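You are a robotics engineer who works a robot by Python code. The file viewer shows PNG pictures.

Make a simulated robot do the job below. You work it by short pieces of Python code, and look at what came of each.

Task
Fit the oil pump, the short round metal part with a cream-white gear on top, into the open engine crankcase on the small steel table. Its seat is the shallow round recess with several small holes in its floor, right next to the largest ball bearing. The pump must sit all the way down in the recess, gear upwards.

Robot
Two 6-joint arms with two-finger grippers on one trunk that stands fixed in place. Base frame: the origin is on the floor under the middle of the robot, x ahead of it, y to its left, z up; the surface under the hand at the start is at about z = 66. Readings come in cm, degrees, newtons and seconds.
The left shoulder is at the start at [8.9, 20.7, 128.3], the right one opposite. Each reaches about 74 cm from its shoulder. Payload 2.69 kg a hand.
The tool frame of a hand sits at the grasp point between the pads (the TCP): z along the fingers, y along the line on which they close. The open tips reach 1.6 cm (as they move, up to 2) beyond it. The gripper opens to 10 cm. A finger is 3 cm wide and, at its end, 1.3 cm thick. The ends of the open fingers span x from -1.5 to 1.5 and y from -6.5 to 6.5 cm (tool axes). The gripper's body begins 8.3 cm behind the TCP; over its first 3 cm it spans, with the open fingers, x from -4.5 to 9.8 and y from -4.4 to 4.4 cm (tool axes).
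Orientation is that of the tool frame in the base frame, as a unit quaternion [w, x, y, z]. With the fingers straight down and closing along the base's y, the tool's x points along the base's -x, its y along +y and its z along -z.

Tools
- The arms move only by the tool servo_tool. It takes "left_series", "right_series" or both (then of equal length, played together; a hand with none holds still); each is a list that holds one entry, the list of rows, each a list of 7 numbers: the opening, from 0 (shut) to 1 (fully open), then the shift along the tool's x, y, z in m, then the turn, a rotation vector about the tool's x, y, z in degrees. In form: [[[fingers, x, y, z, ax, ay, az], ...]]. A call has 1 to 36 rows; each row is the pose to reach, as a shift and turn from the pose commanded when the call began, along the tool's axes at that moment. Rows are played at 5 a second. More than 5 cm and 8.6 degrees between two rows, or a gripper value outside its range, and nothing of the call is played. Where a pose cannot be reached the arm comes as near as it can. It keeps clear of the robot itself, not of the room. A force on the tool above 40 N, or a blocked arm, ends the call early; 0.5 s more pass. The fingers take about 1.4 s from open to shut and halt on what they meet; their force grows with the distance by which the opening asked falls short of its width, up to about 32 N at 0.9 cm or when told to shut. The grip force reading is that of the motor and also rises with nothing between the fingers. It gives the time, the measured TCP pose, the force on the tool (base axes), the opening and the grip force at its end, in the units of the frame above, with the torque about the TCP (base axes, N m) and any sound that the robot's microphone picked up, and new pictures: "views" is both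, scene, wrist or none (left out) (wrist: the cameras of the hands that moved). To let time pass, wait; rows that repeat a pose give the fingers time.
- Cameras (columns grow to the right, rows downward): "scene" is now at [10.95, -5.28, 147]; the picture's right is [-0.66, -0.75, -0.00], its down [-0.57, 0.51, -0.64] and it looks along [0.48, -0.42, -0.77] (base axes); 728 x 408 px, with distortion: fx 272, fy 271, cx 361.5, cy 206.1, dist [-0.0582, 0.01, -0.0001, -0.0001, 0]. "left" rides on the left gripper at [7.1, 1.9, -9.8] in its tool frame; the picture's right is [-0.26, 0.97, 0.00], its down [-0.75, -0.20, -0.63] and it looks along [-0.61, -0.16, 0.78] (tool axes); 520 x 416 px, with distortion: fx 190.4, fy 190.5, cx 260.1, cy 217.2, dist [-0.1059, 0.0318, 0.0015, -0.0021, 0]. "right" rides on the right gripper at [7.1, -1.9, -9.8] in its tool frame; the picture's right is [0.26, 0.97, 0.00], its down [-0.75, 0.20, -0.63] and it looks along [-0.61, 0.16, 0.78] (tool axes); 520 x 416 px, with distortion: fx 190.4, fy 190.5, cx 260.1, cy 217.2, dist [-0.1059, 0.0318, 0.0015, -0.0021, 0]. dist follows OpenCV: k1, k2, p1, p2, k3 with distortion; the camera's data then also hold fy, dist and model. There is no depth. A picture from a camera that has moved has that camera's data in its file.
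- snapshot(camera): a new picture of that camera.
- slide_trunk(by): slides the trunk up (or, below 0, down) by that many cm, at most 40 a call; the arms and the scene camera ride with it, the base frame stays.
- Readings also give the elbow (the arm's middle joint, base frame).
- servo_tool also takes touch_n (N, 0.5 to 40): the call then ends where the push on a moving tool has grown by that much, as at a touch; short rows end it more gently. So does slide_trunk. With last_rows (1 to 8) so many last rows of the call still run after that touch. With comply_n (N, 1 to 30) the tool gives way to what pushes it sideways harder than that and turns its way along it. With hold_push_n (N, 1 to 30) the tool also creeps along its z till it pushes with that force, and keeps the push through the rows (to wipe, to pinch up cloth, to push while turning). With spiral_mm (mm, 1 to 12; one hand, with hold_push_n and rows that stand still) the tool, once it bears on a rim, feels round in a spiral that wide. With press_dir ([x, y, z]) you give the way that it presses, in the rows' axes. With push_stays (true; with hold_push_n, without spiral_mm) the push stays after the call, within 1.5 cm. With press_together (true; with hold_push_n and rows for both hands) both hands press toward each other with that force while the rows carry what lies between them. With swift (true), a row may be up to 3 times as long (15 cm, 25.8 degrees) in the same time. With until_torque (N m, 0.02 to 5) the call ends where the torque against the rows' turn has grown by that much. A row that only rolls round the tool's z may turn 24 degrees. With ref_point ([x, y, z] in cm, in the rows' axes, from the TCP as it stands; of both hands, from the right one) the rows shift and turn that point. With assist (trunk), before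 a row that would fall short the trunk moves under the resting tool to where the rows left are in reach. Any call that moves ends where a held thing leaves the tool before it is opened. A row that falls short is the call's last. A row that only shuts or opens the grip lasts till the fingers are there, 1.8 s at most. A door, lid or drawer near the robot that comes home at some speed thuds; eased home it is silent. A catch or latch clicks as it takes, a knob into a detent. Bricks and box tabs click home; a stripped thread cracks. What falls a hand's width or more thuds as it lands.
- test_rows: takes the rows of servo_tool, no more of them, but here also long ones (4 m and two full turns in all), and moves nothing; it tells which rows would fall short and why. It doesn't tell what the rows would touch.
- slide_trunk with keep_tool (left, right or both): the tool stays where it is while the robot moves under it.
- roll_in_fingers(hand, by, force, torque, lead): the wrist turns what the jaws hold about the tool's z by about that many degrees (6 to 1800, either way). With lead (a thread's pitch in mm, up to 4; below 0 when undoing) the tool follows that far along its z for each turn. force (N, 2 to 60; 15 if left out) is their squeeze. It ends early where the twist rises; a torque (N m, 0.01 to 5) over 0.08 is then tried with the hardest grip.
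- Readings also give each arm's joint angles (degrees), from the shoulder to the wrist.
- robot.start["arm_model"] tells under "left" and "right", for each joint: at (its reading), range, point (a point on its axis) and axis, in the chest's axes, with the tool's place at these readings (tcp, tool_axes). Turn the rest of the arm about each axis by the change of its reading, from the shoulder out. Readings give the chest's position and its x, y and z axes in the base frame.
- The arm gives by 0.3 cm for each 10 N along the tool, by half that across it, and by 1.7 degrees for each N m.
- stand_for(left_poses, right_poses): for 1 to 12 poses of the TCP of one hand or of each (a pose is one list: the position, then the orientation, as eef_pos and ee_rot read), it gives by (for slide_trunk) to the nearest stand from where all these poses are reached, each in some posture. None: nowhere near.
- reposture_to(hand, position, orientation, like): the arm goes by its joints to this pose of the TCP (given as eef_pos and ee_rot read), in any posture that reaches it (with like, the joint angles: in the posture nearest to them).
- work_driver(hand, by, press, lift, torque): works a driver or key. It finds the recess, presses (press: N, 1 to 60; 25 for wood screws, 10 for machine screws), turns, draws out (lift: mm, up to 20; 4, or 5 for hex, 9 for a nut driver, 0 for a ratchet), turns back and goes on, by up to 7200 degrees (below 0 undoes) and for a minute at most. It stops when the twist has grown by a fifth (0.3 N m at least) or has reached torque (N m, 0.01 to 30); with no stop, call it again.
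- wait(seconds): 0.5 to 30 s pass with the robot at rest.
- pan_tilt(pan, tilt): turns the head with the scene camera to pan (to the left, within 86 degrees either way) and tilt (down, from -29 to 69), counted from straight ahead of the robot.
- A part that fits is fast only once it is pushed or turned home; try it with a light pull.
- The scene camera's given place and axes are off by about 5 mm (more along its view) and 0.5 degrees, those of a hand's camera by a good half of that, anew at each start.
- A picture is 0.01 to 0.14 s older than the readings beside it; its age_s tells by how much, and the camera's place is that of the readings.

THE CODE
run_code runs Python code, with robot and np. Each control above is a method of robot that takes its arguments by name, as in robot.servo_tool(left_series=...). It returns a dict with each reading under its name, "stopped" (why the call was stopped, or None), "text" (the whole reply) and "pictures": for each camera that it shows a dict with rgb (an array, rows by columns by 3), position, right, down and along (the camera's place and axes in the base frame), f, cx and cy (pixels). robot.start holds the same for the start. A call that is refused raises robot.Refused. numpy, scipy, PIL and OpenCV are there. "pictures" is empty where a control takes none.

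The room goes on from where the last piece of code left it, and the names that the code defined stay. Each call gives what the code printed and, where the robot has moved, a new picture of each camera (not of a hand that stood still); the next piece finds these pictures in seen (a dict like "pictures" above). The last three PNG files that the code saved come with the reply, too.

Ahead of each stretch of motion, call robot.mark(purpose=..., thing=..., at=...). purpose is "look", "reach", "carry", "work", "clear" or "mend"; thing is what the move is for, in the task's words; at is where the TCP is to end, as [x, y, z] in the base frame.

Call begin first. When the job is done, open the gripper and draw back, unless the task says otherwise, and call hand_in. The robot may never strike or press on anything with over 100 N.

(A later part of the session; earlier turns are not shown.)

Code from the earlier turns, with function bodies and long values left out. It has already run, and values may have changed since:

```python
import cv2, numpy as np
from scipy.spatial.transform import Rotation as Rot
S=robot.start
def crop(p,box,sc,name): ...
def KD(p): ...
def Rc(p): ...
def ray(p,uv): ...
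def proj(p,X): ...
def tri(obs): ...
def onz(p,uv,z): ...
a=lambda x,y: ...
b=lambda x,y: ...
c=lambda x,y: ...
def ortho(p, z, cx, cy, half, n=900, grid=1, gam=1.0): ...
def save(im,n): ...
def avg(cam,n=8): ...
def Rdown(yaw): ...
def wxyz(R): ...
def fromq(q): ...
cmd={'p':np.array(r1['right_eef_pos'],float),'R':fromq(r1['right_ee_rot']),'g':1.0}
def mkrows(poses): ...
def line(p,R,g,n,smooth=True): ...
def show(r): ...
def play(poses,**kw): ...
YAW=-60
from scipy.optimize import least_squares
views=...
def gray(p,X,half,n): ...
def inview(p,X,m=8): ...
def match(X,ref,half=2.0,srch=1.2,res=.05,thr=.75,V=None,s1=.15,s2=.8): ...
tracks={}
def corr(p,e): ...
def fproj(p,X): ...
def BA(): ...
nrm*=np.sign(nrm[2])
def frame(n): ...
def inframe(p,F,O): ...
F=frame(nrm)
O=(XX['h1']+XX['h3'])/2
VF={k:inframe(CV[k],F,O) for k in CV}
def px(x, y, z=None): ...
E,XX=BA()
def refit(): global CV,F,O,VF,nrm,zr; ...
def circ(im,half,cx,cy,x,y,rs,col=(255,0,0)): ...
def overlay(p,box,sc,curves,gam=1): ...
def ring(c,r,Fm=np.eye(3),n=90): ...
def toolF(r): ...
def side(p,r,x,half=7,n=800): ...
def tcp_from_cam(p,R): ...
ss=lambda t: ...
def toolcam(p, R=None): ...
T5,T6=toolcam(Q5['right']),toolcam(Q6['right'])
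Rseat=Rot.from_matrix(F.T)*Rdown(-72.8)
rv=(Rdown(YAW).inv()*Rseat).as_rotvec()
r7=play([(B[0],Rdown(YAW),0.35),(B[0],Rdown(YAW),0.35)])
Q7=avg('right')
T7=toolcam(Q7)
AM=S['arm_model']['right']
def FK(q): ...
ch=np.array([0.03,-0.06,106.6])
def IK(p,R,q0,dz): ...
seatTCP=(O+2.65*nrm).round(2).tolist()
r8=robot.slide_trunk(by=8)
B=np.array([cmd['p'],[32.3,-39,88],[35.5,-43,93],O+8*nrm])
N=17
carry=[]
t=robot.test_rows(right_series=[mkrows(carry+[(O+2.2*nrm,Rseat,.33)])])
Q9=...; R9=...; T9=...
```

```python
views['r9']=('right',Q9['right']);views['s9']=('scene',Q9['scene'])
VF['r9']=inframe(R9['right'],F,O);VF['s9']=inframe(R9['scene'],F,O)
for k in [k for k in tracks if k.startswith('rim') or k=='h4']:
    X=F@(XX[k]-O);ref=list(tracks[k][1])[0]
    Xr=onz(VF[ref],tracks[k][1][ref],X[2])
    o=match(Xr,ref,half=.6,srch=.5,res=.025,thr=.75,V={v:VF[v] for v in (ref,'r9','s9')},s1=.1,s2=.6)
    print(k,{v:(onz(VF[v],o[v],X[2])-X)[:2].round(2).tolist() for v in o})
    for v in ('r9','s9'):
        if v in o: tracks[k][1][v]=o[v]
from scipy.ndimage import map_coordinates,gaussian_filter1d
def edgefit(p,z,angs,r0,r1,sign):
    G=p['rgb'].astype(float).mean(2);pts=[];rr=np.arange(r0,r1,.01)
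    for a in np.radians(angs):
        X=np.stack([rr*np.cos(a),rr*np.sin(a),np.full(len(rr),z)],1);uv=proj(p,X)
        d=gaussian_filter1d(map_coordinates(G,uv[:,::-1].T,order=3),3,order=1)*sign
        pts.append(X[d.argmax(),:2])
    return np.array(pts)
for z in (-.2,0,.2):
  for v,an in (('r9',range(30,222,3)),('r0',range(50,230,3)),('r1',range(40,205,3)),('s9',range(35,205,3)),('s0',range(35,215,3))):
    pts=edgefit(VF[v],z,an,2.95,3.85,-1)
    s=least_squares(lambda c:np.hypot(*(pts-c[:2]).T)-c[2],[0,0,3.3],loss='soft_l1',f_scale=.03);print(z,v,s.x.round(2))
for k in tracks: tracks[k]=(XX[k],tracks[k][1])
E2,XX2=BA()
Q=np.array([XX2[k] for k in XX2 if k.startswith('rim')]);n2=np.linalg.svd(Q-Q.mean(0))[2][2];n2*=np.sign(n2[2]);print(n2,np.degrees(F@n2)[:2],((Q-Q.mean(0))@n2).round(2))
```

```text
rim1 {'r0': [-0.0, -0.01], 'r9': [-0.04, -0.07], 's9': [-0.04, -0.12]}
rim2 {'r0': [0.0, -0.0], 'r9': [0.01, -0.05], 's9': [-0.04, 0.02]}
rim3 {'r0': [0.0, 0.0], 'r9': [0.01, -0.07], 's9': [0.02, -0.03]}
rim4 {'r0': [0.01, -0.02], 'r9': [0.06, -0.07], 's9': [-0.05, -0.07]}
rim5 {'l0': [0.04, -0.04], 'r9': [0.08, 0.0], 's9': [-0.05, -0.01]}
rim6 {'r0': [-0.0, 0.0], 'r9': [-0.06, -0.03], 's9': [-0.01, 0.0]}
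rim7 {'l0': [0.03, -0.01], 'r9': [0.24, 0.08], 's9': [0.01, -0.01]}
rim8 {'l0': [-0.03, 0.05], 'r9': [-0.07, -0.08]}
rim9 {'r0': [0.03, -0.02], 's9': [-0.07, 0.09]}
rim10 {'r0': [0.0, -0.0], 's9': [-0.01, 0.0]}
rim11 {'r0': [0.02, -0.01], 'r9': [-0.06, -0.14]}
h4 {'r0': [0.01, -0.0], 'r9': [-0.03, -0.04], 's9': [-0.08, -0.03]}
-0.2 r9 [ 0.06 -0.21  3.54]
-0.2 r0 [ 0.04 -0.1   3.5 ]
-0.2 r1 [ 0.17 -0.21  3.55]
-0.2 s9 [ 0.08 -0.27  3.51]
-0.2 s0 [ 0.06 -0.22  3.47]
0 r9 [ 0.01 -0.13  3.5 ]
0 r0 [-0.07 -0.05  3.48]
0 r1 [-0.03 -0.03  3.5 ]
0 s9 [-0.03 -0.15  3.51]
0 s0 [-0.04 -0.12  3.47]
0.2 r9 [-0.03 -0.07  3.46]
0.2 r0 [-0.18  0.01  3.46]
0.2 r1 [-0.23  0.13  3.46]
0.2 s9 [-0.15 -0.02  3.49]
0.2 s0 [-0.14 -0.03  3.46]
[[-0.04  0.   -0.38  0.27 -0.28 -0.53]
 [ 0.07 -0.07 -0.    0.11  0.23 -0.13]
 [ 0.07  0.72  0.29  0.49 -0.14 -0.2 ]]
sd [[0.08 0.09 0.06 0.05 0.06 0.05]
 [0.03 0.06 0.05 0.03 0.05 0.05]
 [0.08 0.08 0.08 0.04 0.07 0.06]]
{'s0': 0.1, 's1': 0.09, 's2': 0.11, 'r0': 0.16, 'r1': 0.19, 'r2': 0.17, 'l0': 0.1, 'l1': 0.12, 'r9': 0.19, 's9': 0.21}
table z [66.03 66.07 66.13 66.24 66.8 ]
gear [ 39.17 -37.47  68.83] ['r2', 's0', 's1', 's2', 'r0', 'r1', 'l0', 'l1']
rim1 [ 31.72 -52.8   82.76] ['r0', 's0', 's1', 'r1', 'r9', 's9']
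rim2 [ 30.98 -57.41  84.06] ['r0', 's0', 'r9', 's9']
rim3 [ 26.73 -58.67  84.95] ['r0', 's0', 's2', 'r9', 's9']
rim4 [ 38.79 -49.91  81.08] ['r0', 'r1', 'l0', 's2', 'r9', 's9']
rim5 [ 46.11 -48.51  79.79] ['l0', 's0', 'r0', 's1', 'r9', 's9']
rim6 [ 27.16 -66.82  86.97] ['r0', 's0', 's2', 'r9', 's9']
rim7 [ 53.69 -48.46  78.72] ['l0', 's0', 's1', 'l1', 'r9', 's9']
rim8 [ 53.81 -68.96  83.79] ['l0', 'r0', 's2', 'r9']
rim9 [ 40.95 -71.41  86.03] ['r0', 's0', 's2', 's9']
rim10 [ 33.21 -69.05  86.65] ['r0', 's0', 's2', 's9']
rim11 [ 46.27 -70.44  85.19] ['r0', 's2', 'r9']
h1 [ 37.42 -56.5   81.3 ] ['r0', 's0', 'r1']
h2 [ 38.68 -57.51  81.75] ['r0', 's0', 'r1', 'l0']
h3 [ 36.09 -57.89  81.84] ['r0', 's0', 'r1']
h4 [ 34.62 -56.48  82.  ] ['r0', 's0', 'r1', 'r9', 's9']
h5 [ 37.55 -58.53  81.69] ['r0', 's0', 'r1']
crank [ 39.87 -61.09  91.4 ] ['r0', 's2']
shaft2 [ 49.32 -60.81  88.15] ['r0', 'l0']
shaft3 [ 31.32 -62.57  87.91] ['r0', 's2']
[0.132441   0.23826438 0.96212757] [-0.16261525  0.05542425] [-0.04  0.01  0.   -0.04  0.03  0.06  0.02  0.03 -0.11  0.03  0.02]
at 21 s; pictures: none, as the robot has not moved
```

```python
at=lambda z,x=-0.17,y=-0.01:O+F.T@np.array([x,y,z])
robot.mark(purpose='carry',thing='oil pump',at=at(2.65).round(2).tolist())
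ps=[(at(z),Rseat,.33) for z in (6.5,5,4.0,3.65,3.4,3.2,3.05,2.9,2.75,2.6,2.45,2.3,2.15,2.0)]
r10=play(ps,touch_n=5)
def state(r):
    Q={k:avg(k) for k in ('scene','right')};Rr={k:corr(Q[k],E[k]) for k in Q};T=toolcam(Q['right'])
    print('tcp F',(F@(tcp_from_cam(Q['right'],fromq(r['right_ee_rot']))-O)).round(2),(F@(np.array(r['right_eef_pos'])-O)).round(2),'rot',(Rseat.inv()*fromq(r['right_ee_rot'])).as_rotvec(degrees=True).round(2))
    print('force F',(F@r['right_wrist_force']).round(1),'torque F',(F@r['right_ft_torque']).round(3))
    return Q,Rr,T
Q10,R10,T10=state(r10)
save(np.hstack([circ(ortho(T,-0.4,0,0,3.5,n=700),3.5,0,0,0,0,[2.45]) for T in (T9,T10)]),'a.png')
save(np.hstack([circ(ortho(inframe(R10[k],F,O),0,0,1,6,n=840,gam=1),6,0,1,0,-.1,[2.8,3.45]) for k in ('scene','right')]),'b.png')
crop(R10['right'],(190,125,330,255),7,'c.png')
```

```text
stopped: stopped in row 9 (right hand): the force on the tool changed by as much as was asked; the commanded pose now lies on the row's line, as far along as the tool got
time_s: 24.2
right_eef_pos: [36.88, -56.16, 85.0]
right_ee_rot: [0.02, 0.593, 0.793, -0.136]
right_wrist_force: [-0.2, 1.3, 0.5]
right_ft_torque: [0.0, -0.01, 0.01]
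right_grip_width: 4.41
right_finger_force: 29.4
right_joint angles: [17.9, 66.5, 0.0, 65.2, -133.2, 99.1, -126.0]
right_elbow: [16.11, -46.95, 104.87]
right joints allow a turn about the tool's z of: [290.0, -40.0]
chest position: [-0.06, 0.03, 114.56]
chest axes: [[1.0, 0.0001, -0.0001], [-0.0001, 1.0, -0.0001], [0.0001, 0.0001, 1.0]]
stopped in row 9 (right hand): the force on the tool changed by as much as was asked; the commanded pose now lies on the row's line, as far along as the tool got
tcp F [-0.18  0.08  3.37] [-0.22  0.06  3.34] rot [-0.27 -0.22 -0.12]
force F [-0.3  1.1  0.8] torque F [-0.001 -0.012  0.007]
at 24 s; pictures: scene, right, a.png, b.png, c.png
```

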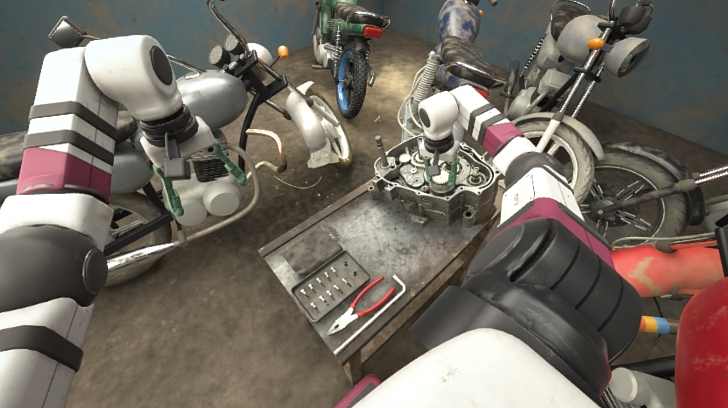

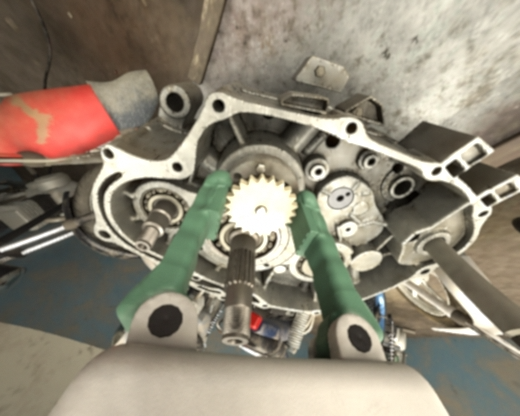

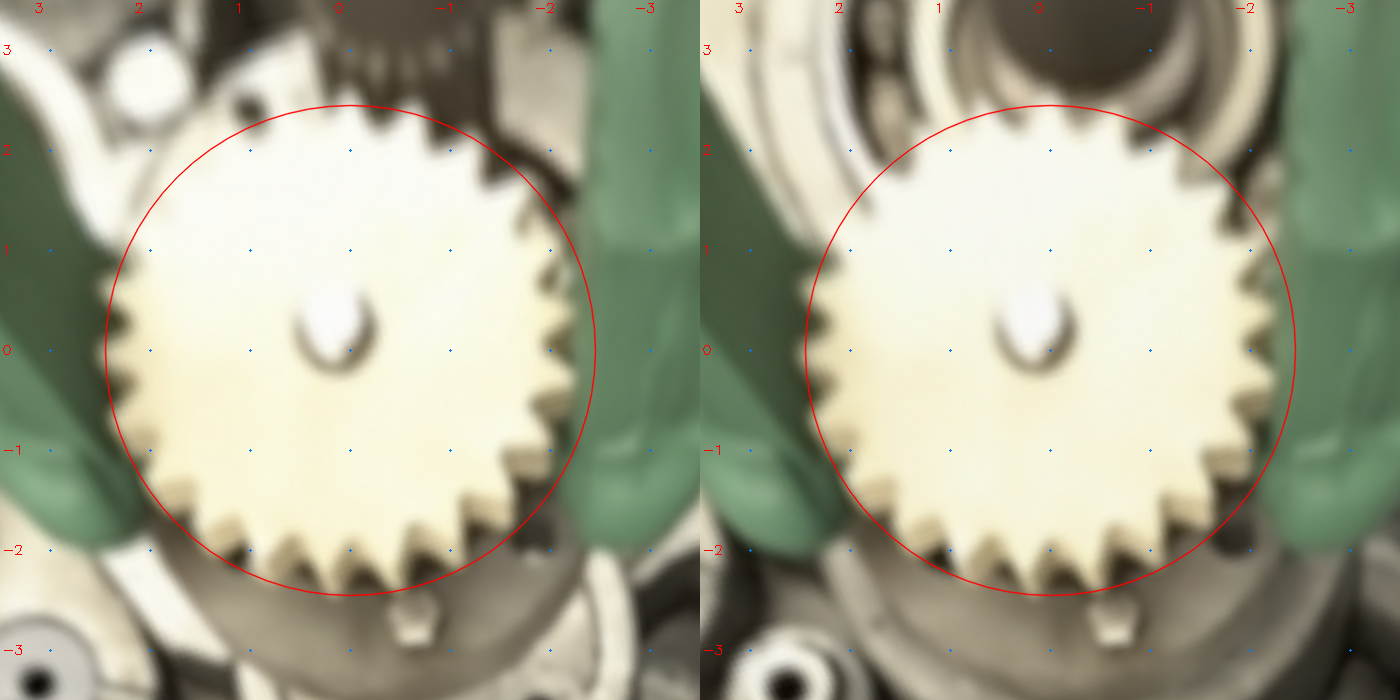

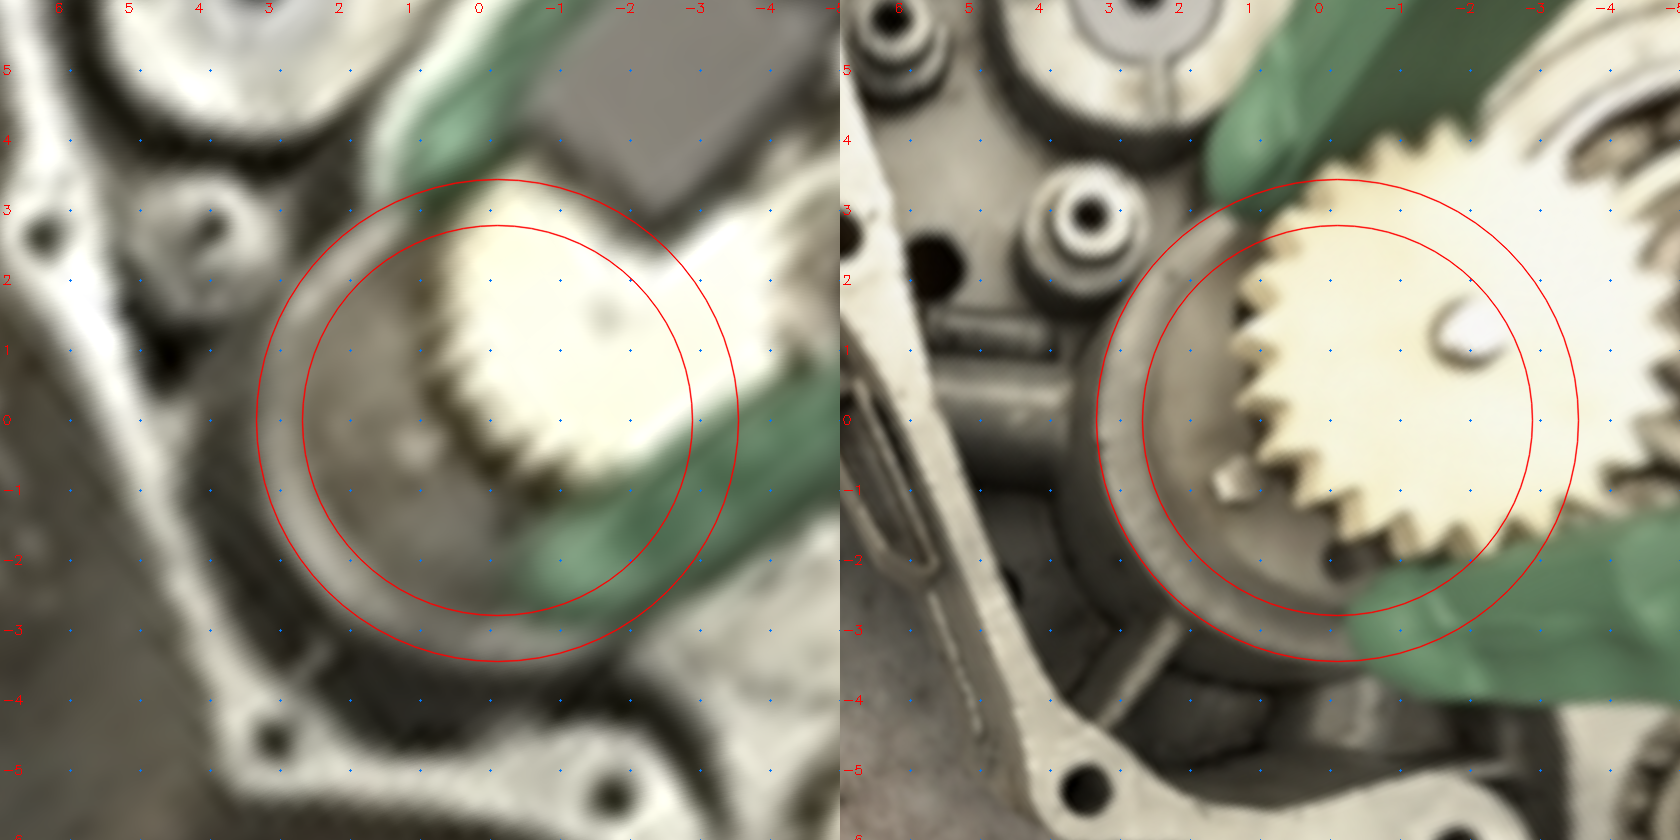

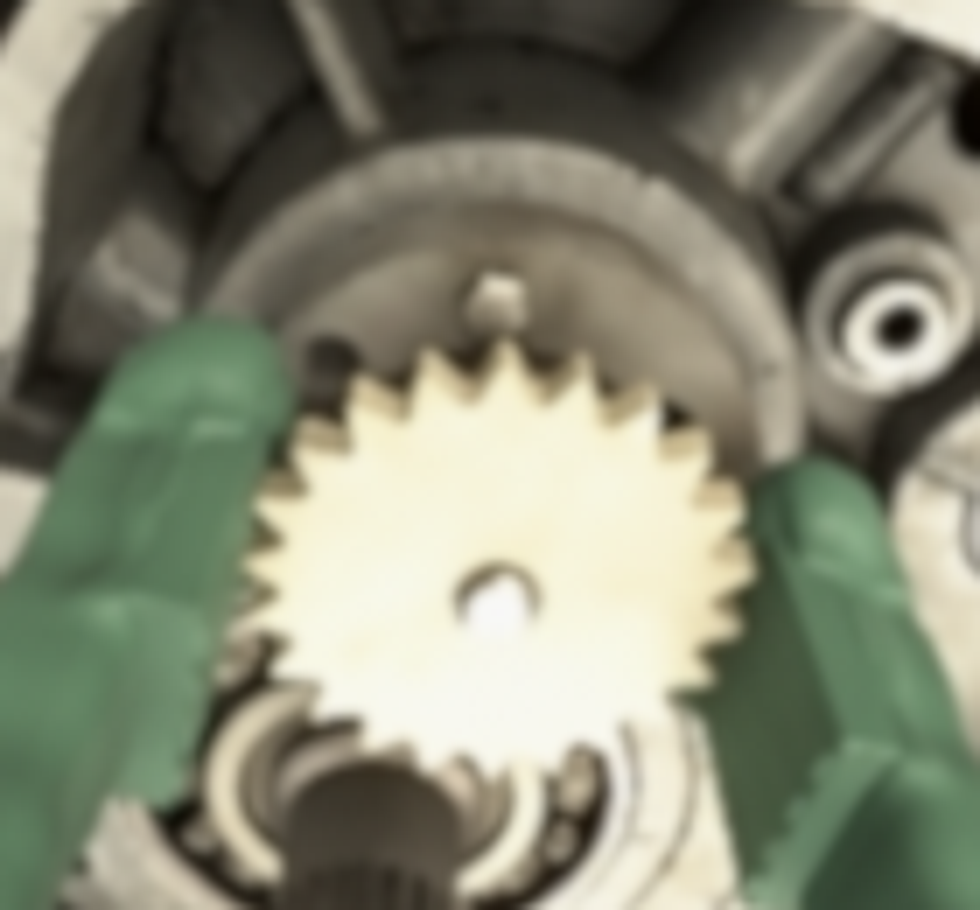

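```python
def cfit(pts,r=None):
    if r: s=least_squares(lambda c:np.hypot(*(pts-c[:2]).T)-r,[0,0],loss='soft_l1',f_scale=.02)
    else: s=least_squares(lambda c:np.hypot(*(pts-c[:2]).T)-c[2],[0,0,3],loss='soft_l1',f_scale=.02)
    return s.x.round(2),np.median(abs(s.fun)).round(3)
# camera pose relative to the crankcase from its rim holes
V9=inframe(corr(Q9['right'],E2['right']),F,O)
def relpose(Q):
    V=inframe(corr(Q,E2['right']),F,O);Xs=[];uv=[]
    for k in ('rim1','rim2','rim3','rim4','rim5','rim6','rim8'):
        X=F@(XX2[k]-O);o=match(X,'a',half=.6,srch=.6,res=.025,thr=.8,V={'a':V9,'b':V},s1=.08,s2=.6)
        if 'b' in o:Xs.append(X);uv.append(o['b'])
    s=least_squares(lambda e:np.r_[(fproj(corr(V,e),np.array(Xs))-uv).ravel()/.15,e/[.2,.2,.2,.2,.2,.2]],np.zeros(6))
    Vc=corr(V,s.x);T=toolcam(Q)
    M=Rc(Vc).T@Rc(T);t=Vc['position']-M@T['position']
    print(len(Xs),'tcp',t.round(2),'axis',np.degrees(M[:2,2]).round(2),'foot',(t+M@[.1,.15,-3.1]).round(2),'res',np.abs(s.fun[:-6]).mean().round(2))
    return Vc
relpose(Q9['right']);V10=relpose(Q10['right'])
for z in (0,.1,.2,.3):
    print(z,'outer',cfit(edgefit(V9,z,range(30,222,2),3,3.85,-1)),cfit(edgefit(V10,z,range(32,165,2),3.1,3.85,-1)),'inner9',cfit(edgefit(V9,z,range(32,140,2),2.5,3.1,1)))
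Tv=[T5,T9,T10]
save(np.hstack([circ(ortho(T,-3.1,-1,0,4,n=840),4,-1,0,.1,.15,[2.7]) for T in (T9,T10)]),'a.png')
save(np.hstack([circ(ortho(T,-1.9,-1,0,4,n=840),4,-1,0,.1,.15,[2.7]) for T in (T9,T10)]),'b.png')
crop(R9['right'],(215,115,305,195),12,'c.png')
```

```text
7 tcp [0.03 0.05 8.11] axis [-0.08 -0.19] foot [0.21 0.01 5.01] res 0.0
7 tcp [-0.19  0.14  3.41] axis [-0.3  0.1] foot [0.   0.08 0.31] res 0.44
0 outer (array([ 0.03, -0.13,  3.52]), np.float64(0.008)) (array([ 0.03, -0.11,  3.49]), np.float64(0.011)) inner9 (array([ 0.06, -0.13,  2.9 ]), np.float64(0.008))
0.1 outer (array([ 0.01, -0.09,  3.5 ]), np.float64(0.008)) (array([ 0.  , -0.07,  3.48]), np.float64(0.013)) inner9 (array([ 0.04, -0.09,  2.89]), np.float64(0.01))
0.2 outer (array([-0.01, -0.06,  3.48]), np.float64(0.009)) (array([-0.03, -0.02,  3.44]), np.float64(0.011)) inner9 (array([ 0.02, -0.06,  2.87]), np.float64(0.009))
0.3 outer (array([-0.03, -0.02,  3.46]), np.float64(0.008)) (array([-0.06,  0.03,  3.41]), np.float64(0.009)) inner9 (array([-0.  , -0.02,  2.86]), np.float64(0.01))
at 24 s; pictures: a.png, b.png, c.png
```

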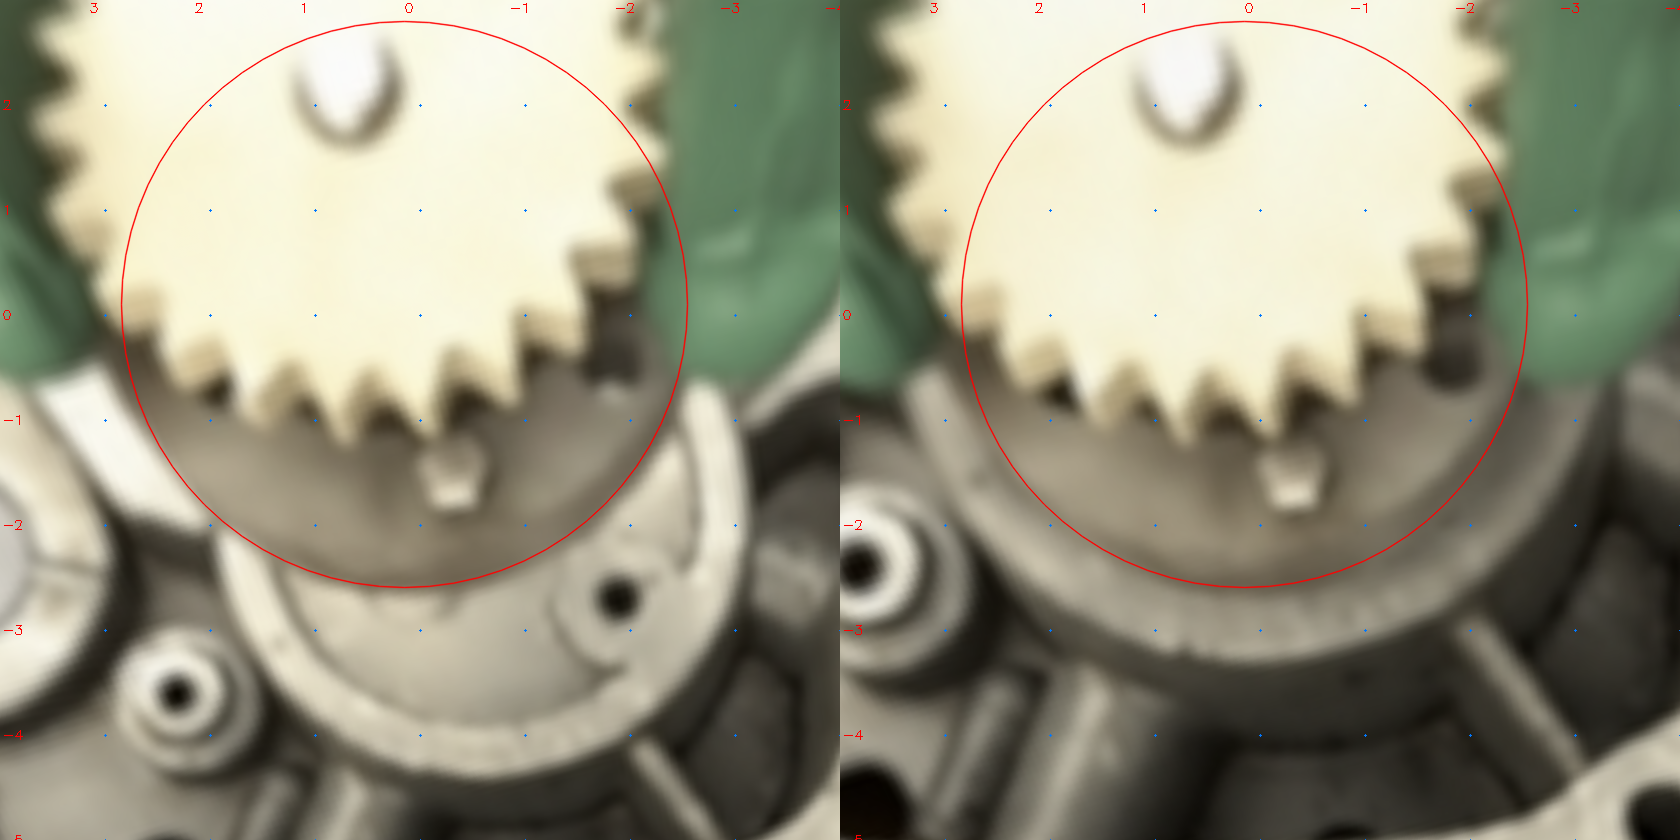

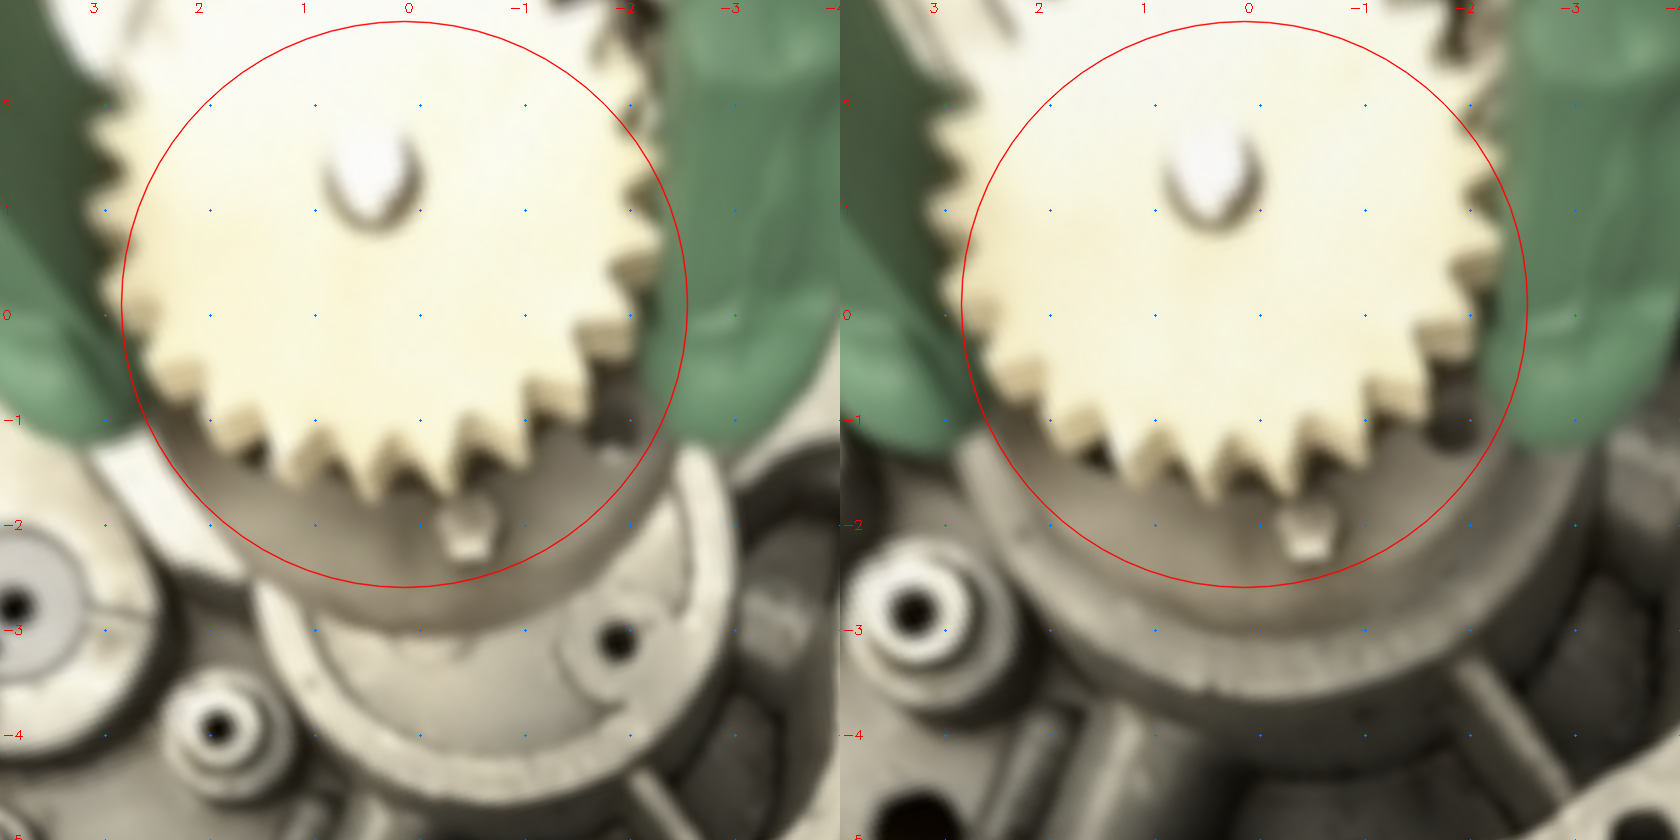

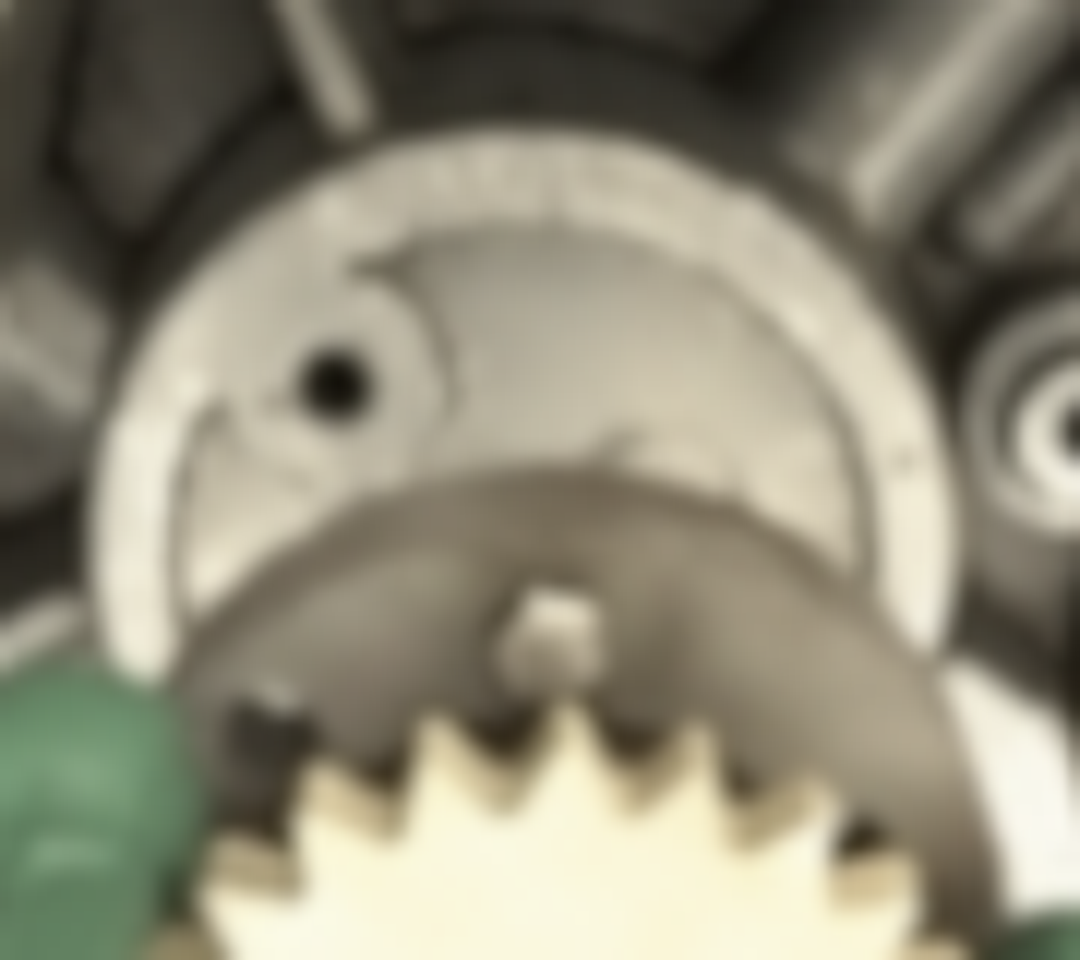

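```python
cmd.update(p=at(3.3),R=Rseat)
robot.mark(purpose='work',thing='oil pump',at=at(2.7,-.16,-.17).round(2).tolist())
ps=[(at(3.33,-.16,-.17),Rseat,.33)]+[(at(z,-.16,-.17),Rseat,.33) for z in (3.25,3.1,2.95,2.8,2.65,2.5,2.35,2.2,2.05)]
r11=play(ps,touch_n=8)
Q11,R11,T11=state(r11);V11=relpose(Q11['right'])
save(np.hstack([circ(ortho(T,-3.1,-1,0,4,n=840),4,-1,0,.1,.15,[2.7]) for T in (T10,T11)]),'a.png')
```

```text
stopped: stopped in row 6 (right hand): the force on the tool changed by as much as was asked; the commanded pose now lies on the row's line, as far along as the tool got
time_s: 25.9
right_eef_pos: [36.92, -56.34, 85.08]
right_ee_rot: [0.021, 0.594, 0.793, -0.137]
right_wrist_force: [1.3, 0.3, 0.3]
right_ft_torque: [0.0, -0.04, 0.02]
right_grip_width: 4.41
right_finger_force: 29.3
right_joint angles: [17.9, 66.7, 0.0, 64.8, -133.1, 98.8, -126.3]
right_elbow: [16.04, -47.11, 104.96]
right joints allow a turn about the tool's z of: [290.0, -40.0]
chest position: [-0.04, 0.05, 114.55]
chest axes: [[1.0, 0.0, -0.0002], [0.0, 1.0, -0.0002], [0.0002, 0.0002, 1.0]]
stopped in row 6 (right hand): the force on the tool changed by as much as was asked; the commanded pose now lies on the row's line, as far along as the tool got
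tcp F [-0.24 -0.25  3.33] [-0.19 -0.14  3.38] rot [-0.25 -0.36 -0.02]
force F [1.2 0.2 0.5] torque F [-0.001 -0.044  0.01 ]
7 tcp [-0.17 -0.05  3.4 ] axis [-0.46  0.11] foot [ 0.03 -0.1   0.3 ] res 0.7
at 26 s; pictures: scene, a.png
```

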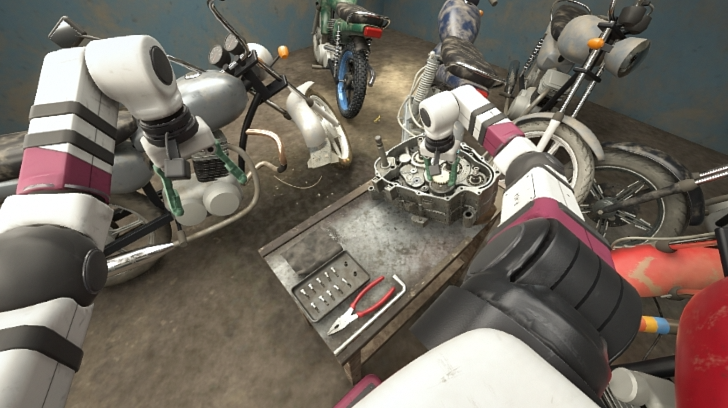

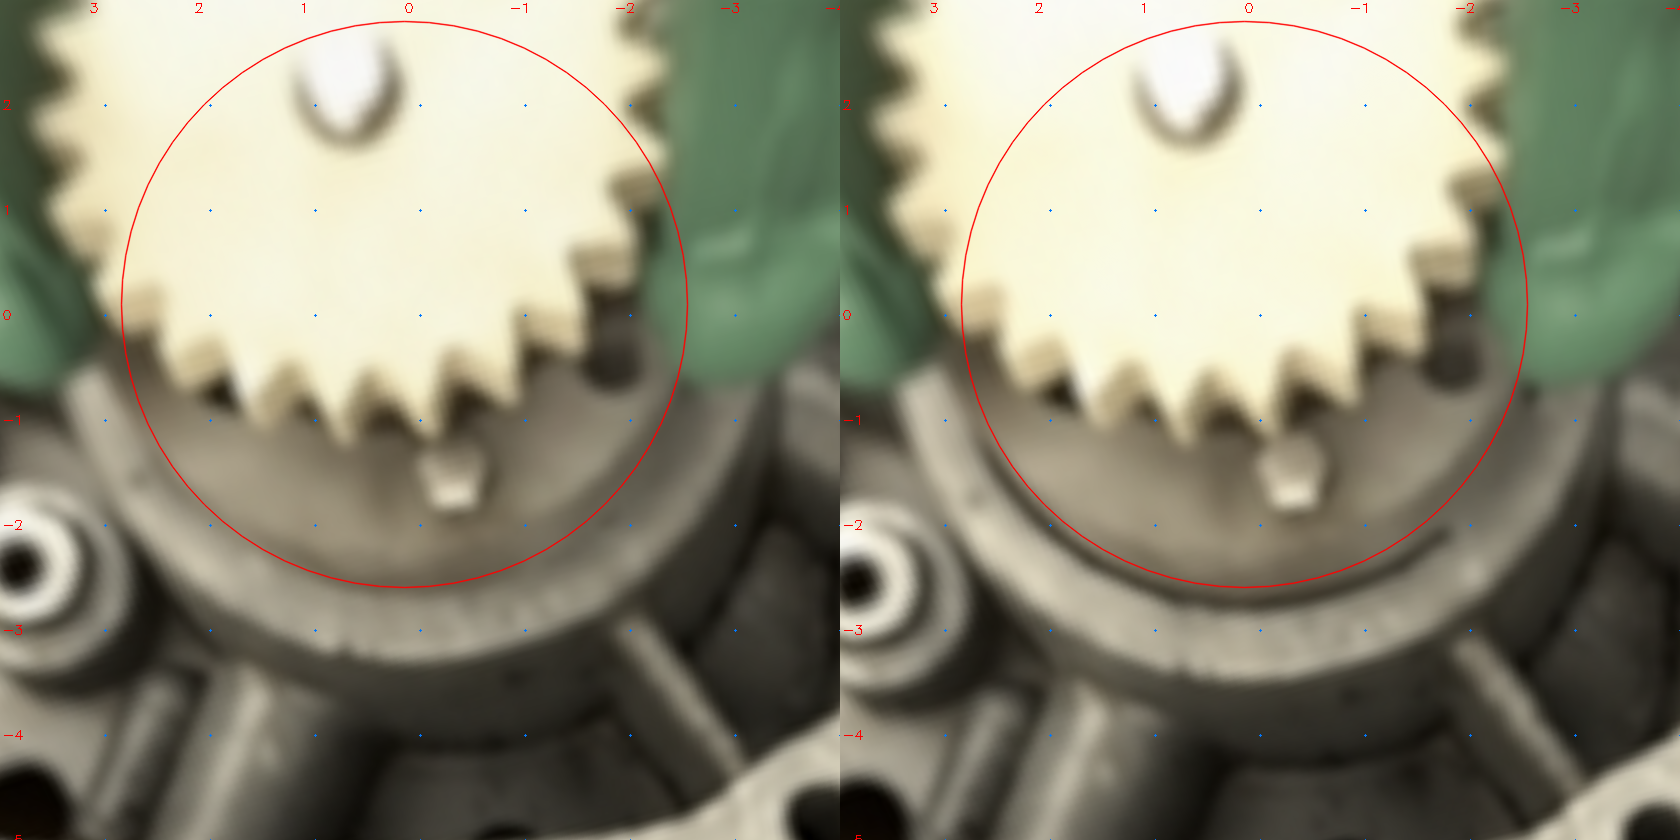

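```python
robot.mark(purpose='work',thing='oil pump',at=at(2.7,-.16,-.17).round(2).tolist())
r12=robot.servo_tool(right_series=[[[.33,0,0,0,0,0,0]]*7],hold_push_n=15,push_stays=True);show(r12)
Q12,R12,T12=state(r12);V12=relpose(Q12['right'])
save(np.hstack([circ(ortho(T,-3.1,-1,0,4,n=840),4,-1,0,.1,.15,[2.7]) for T in (T11,T12)]),'a.png')
save(np.hstack([circ(ortho(T,-0.4,0,0,3.5,n=700),3.5,0,0,0,0,[2.45]) for T in (T11,T12)]),'b.png')
```

```text
stopped: None
time_s: 27.5
right_eef_pos: [36.9, -56.31, 85.06]
right_ee_rot: [0.023, 0.593, 0.792, -0.139]
right_wrist_force: [2.3, 0.6, 13.4]
right_mean force: [1.91, 0.48, 11.04]
right_still pressing with: 15
right_ft_torque: [-0.07, 0.1, -0.04]
right_grip_width: 4.41
right_finger_force: 30.0
right_joint angles: [18.1, 66.4, 0.0, 64.4, -133.6, 98.6, -126.6]
right_elbow: [15.78, -46.9, 104.92]
right joints allow a turn about the tool's z of: [300.0, -40.0]
chest position: [-0.04, 0.17, 114.55]
chest axes: [[1.0, 0.0002, 0.0008], [-0.0002, 1.0, -0.0022], [-0.0008, 0.0022, 1.0]]
tcp F [-0.19 -0.1   3.34] [-0.21 -0.1   3.37] rot [-0.19 -0.7  -0.01]
force F [ 0.5 -2.6 13.3] torque F [-0.067  0.107 -0.024]
7 tcp [-0.18 -0.03  3.4 ] axis [-0.43  0.46] foot [ 0.01 -0.11  0.3 ] res 0.58
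at 28 s; pictures: scene, a.png, b.png
```

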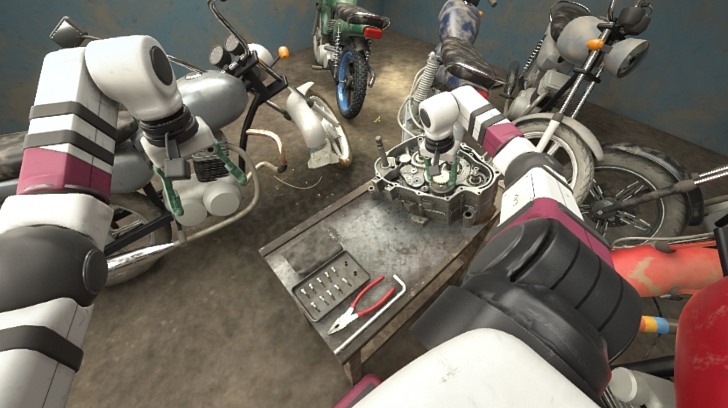

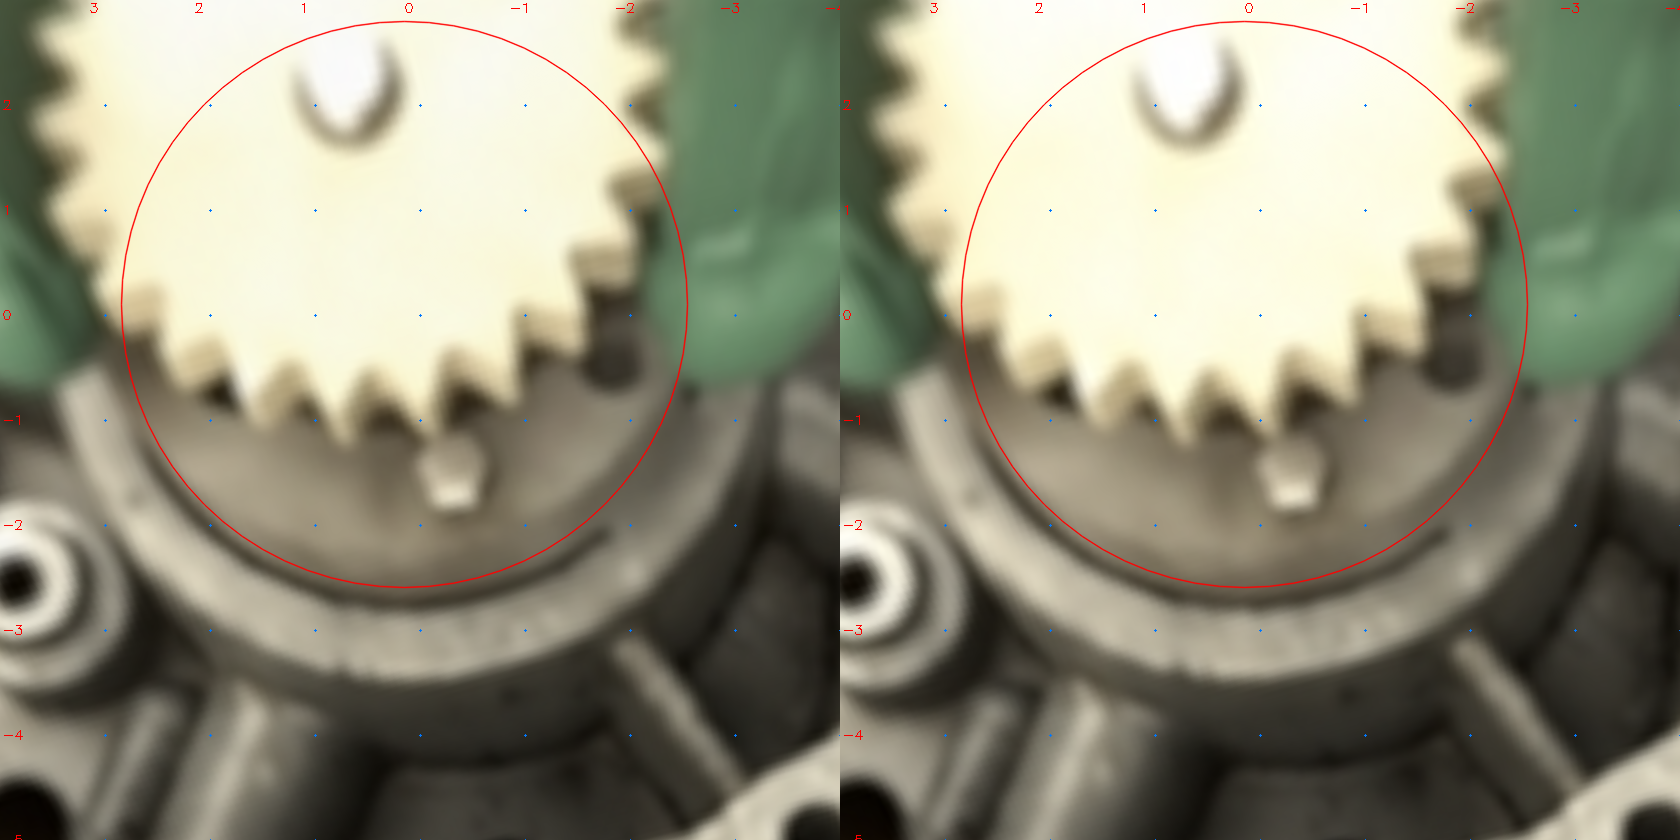

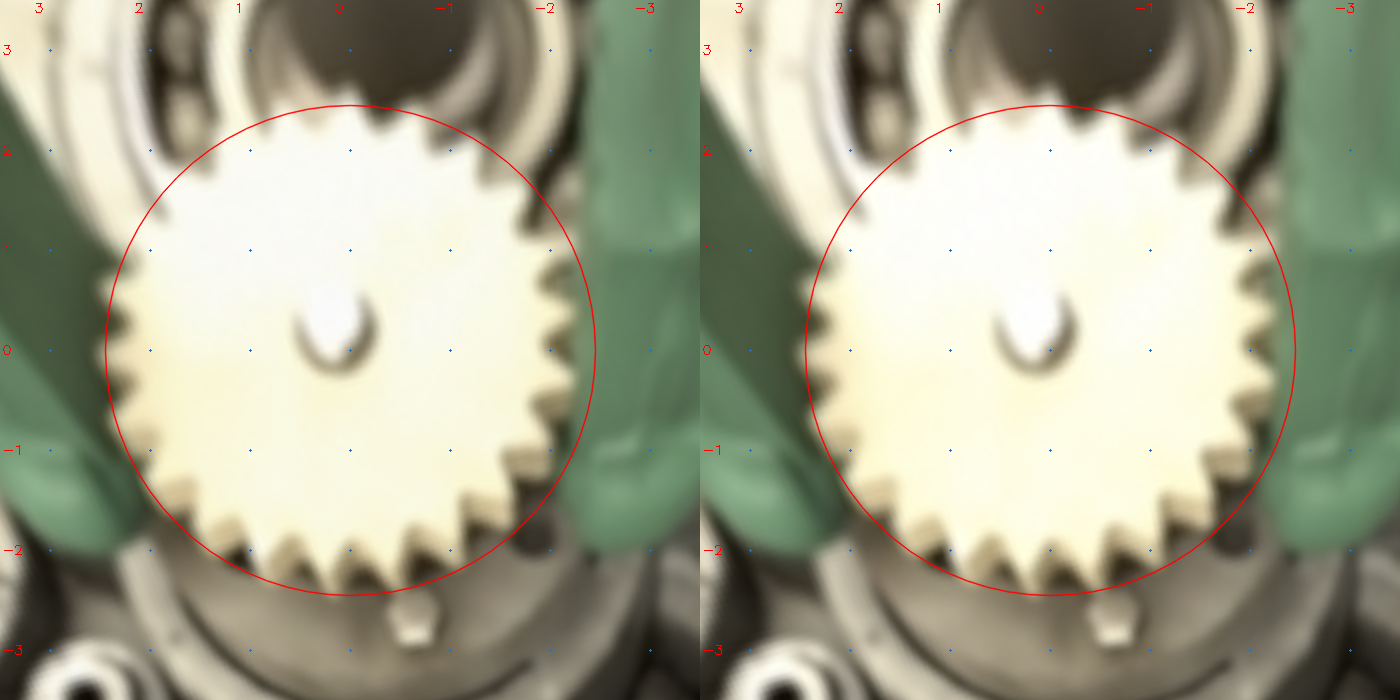

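```python
r13=robot.servo_tool(right_series=[[[.33,0,0,0,0,0,0]]*5],hold_push_n=20,spiral_mm=4);show(r13)
Q13,R13,T13=state(r13);V13=relpose(Q13['right'])
save(np.hstack([circ(ortho(T,-3.1,-1,0,4,n=840),4,-1,0,.1,.15,[2.7]) for T in (T12,T13)]),'a.png')
save(np.hstack([circ(ortho(T,-0.4,0,0,3.5,n=700),3.5,0,0,0,0,[2.45]) for T in (T12,T13)]),'b.png')
```

```text
stopped: None
time_s: 44.1
right_eef_pos: [37.44, -55.72, 84.8]
right_ee_rot: [0.015, 0.567, 0.813, -0.131]
right_wrist_force: [-0.9, 4.6, 7.8]
right_mean force: [2.55, 2.7, 5.78]
right_ft_torque: [-0.11, 0.05, -0.03]
right_grip_width: 4.41
right_finger_force: 29.5
right_joint angles: [19.2, 65.4, 0.0, 63.6, -133.9, 98.9, -130.6]
right_elbow: [16.43, -46.62, 104.69]
right joints allow a turn about the tool's z of: [300.0, -40.0]
the right tool went since the first touch: [0.56, 0.57, -0.22]
chest position: [-0.04, 0.14, 114.55]
chest axes: [[1.0, 0.0, 0.0008], [0.0, 1.0, -0.0019], [-0.0008, 0.0019, 1.0]]
tcp F [0.24 0.42 3.35] [0.34 0.53 3.33] rot [-0.75  0.21 -3.91]
force F [-2.1  2.6  8.5] torque F [-0.107  0.056 -0.032]
6 tcp [0.42 0.5  3.42] axis [-0.66 -0.45] foot [0.63 0.49 0.33] res 0.39
at 44 s; pictures: scene, right, a.png, b.png
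```

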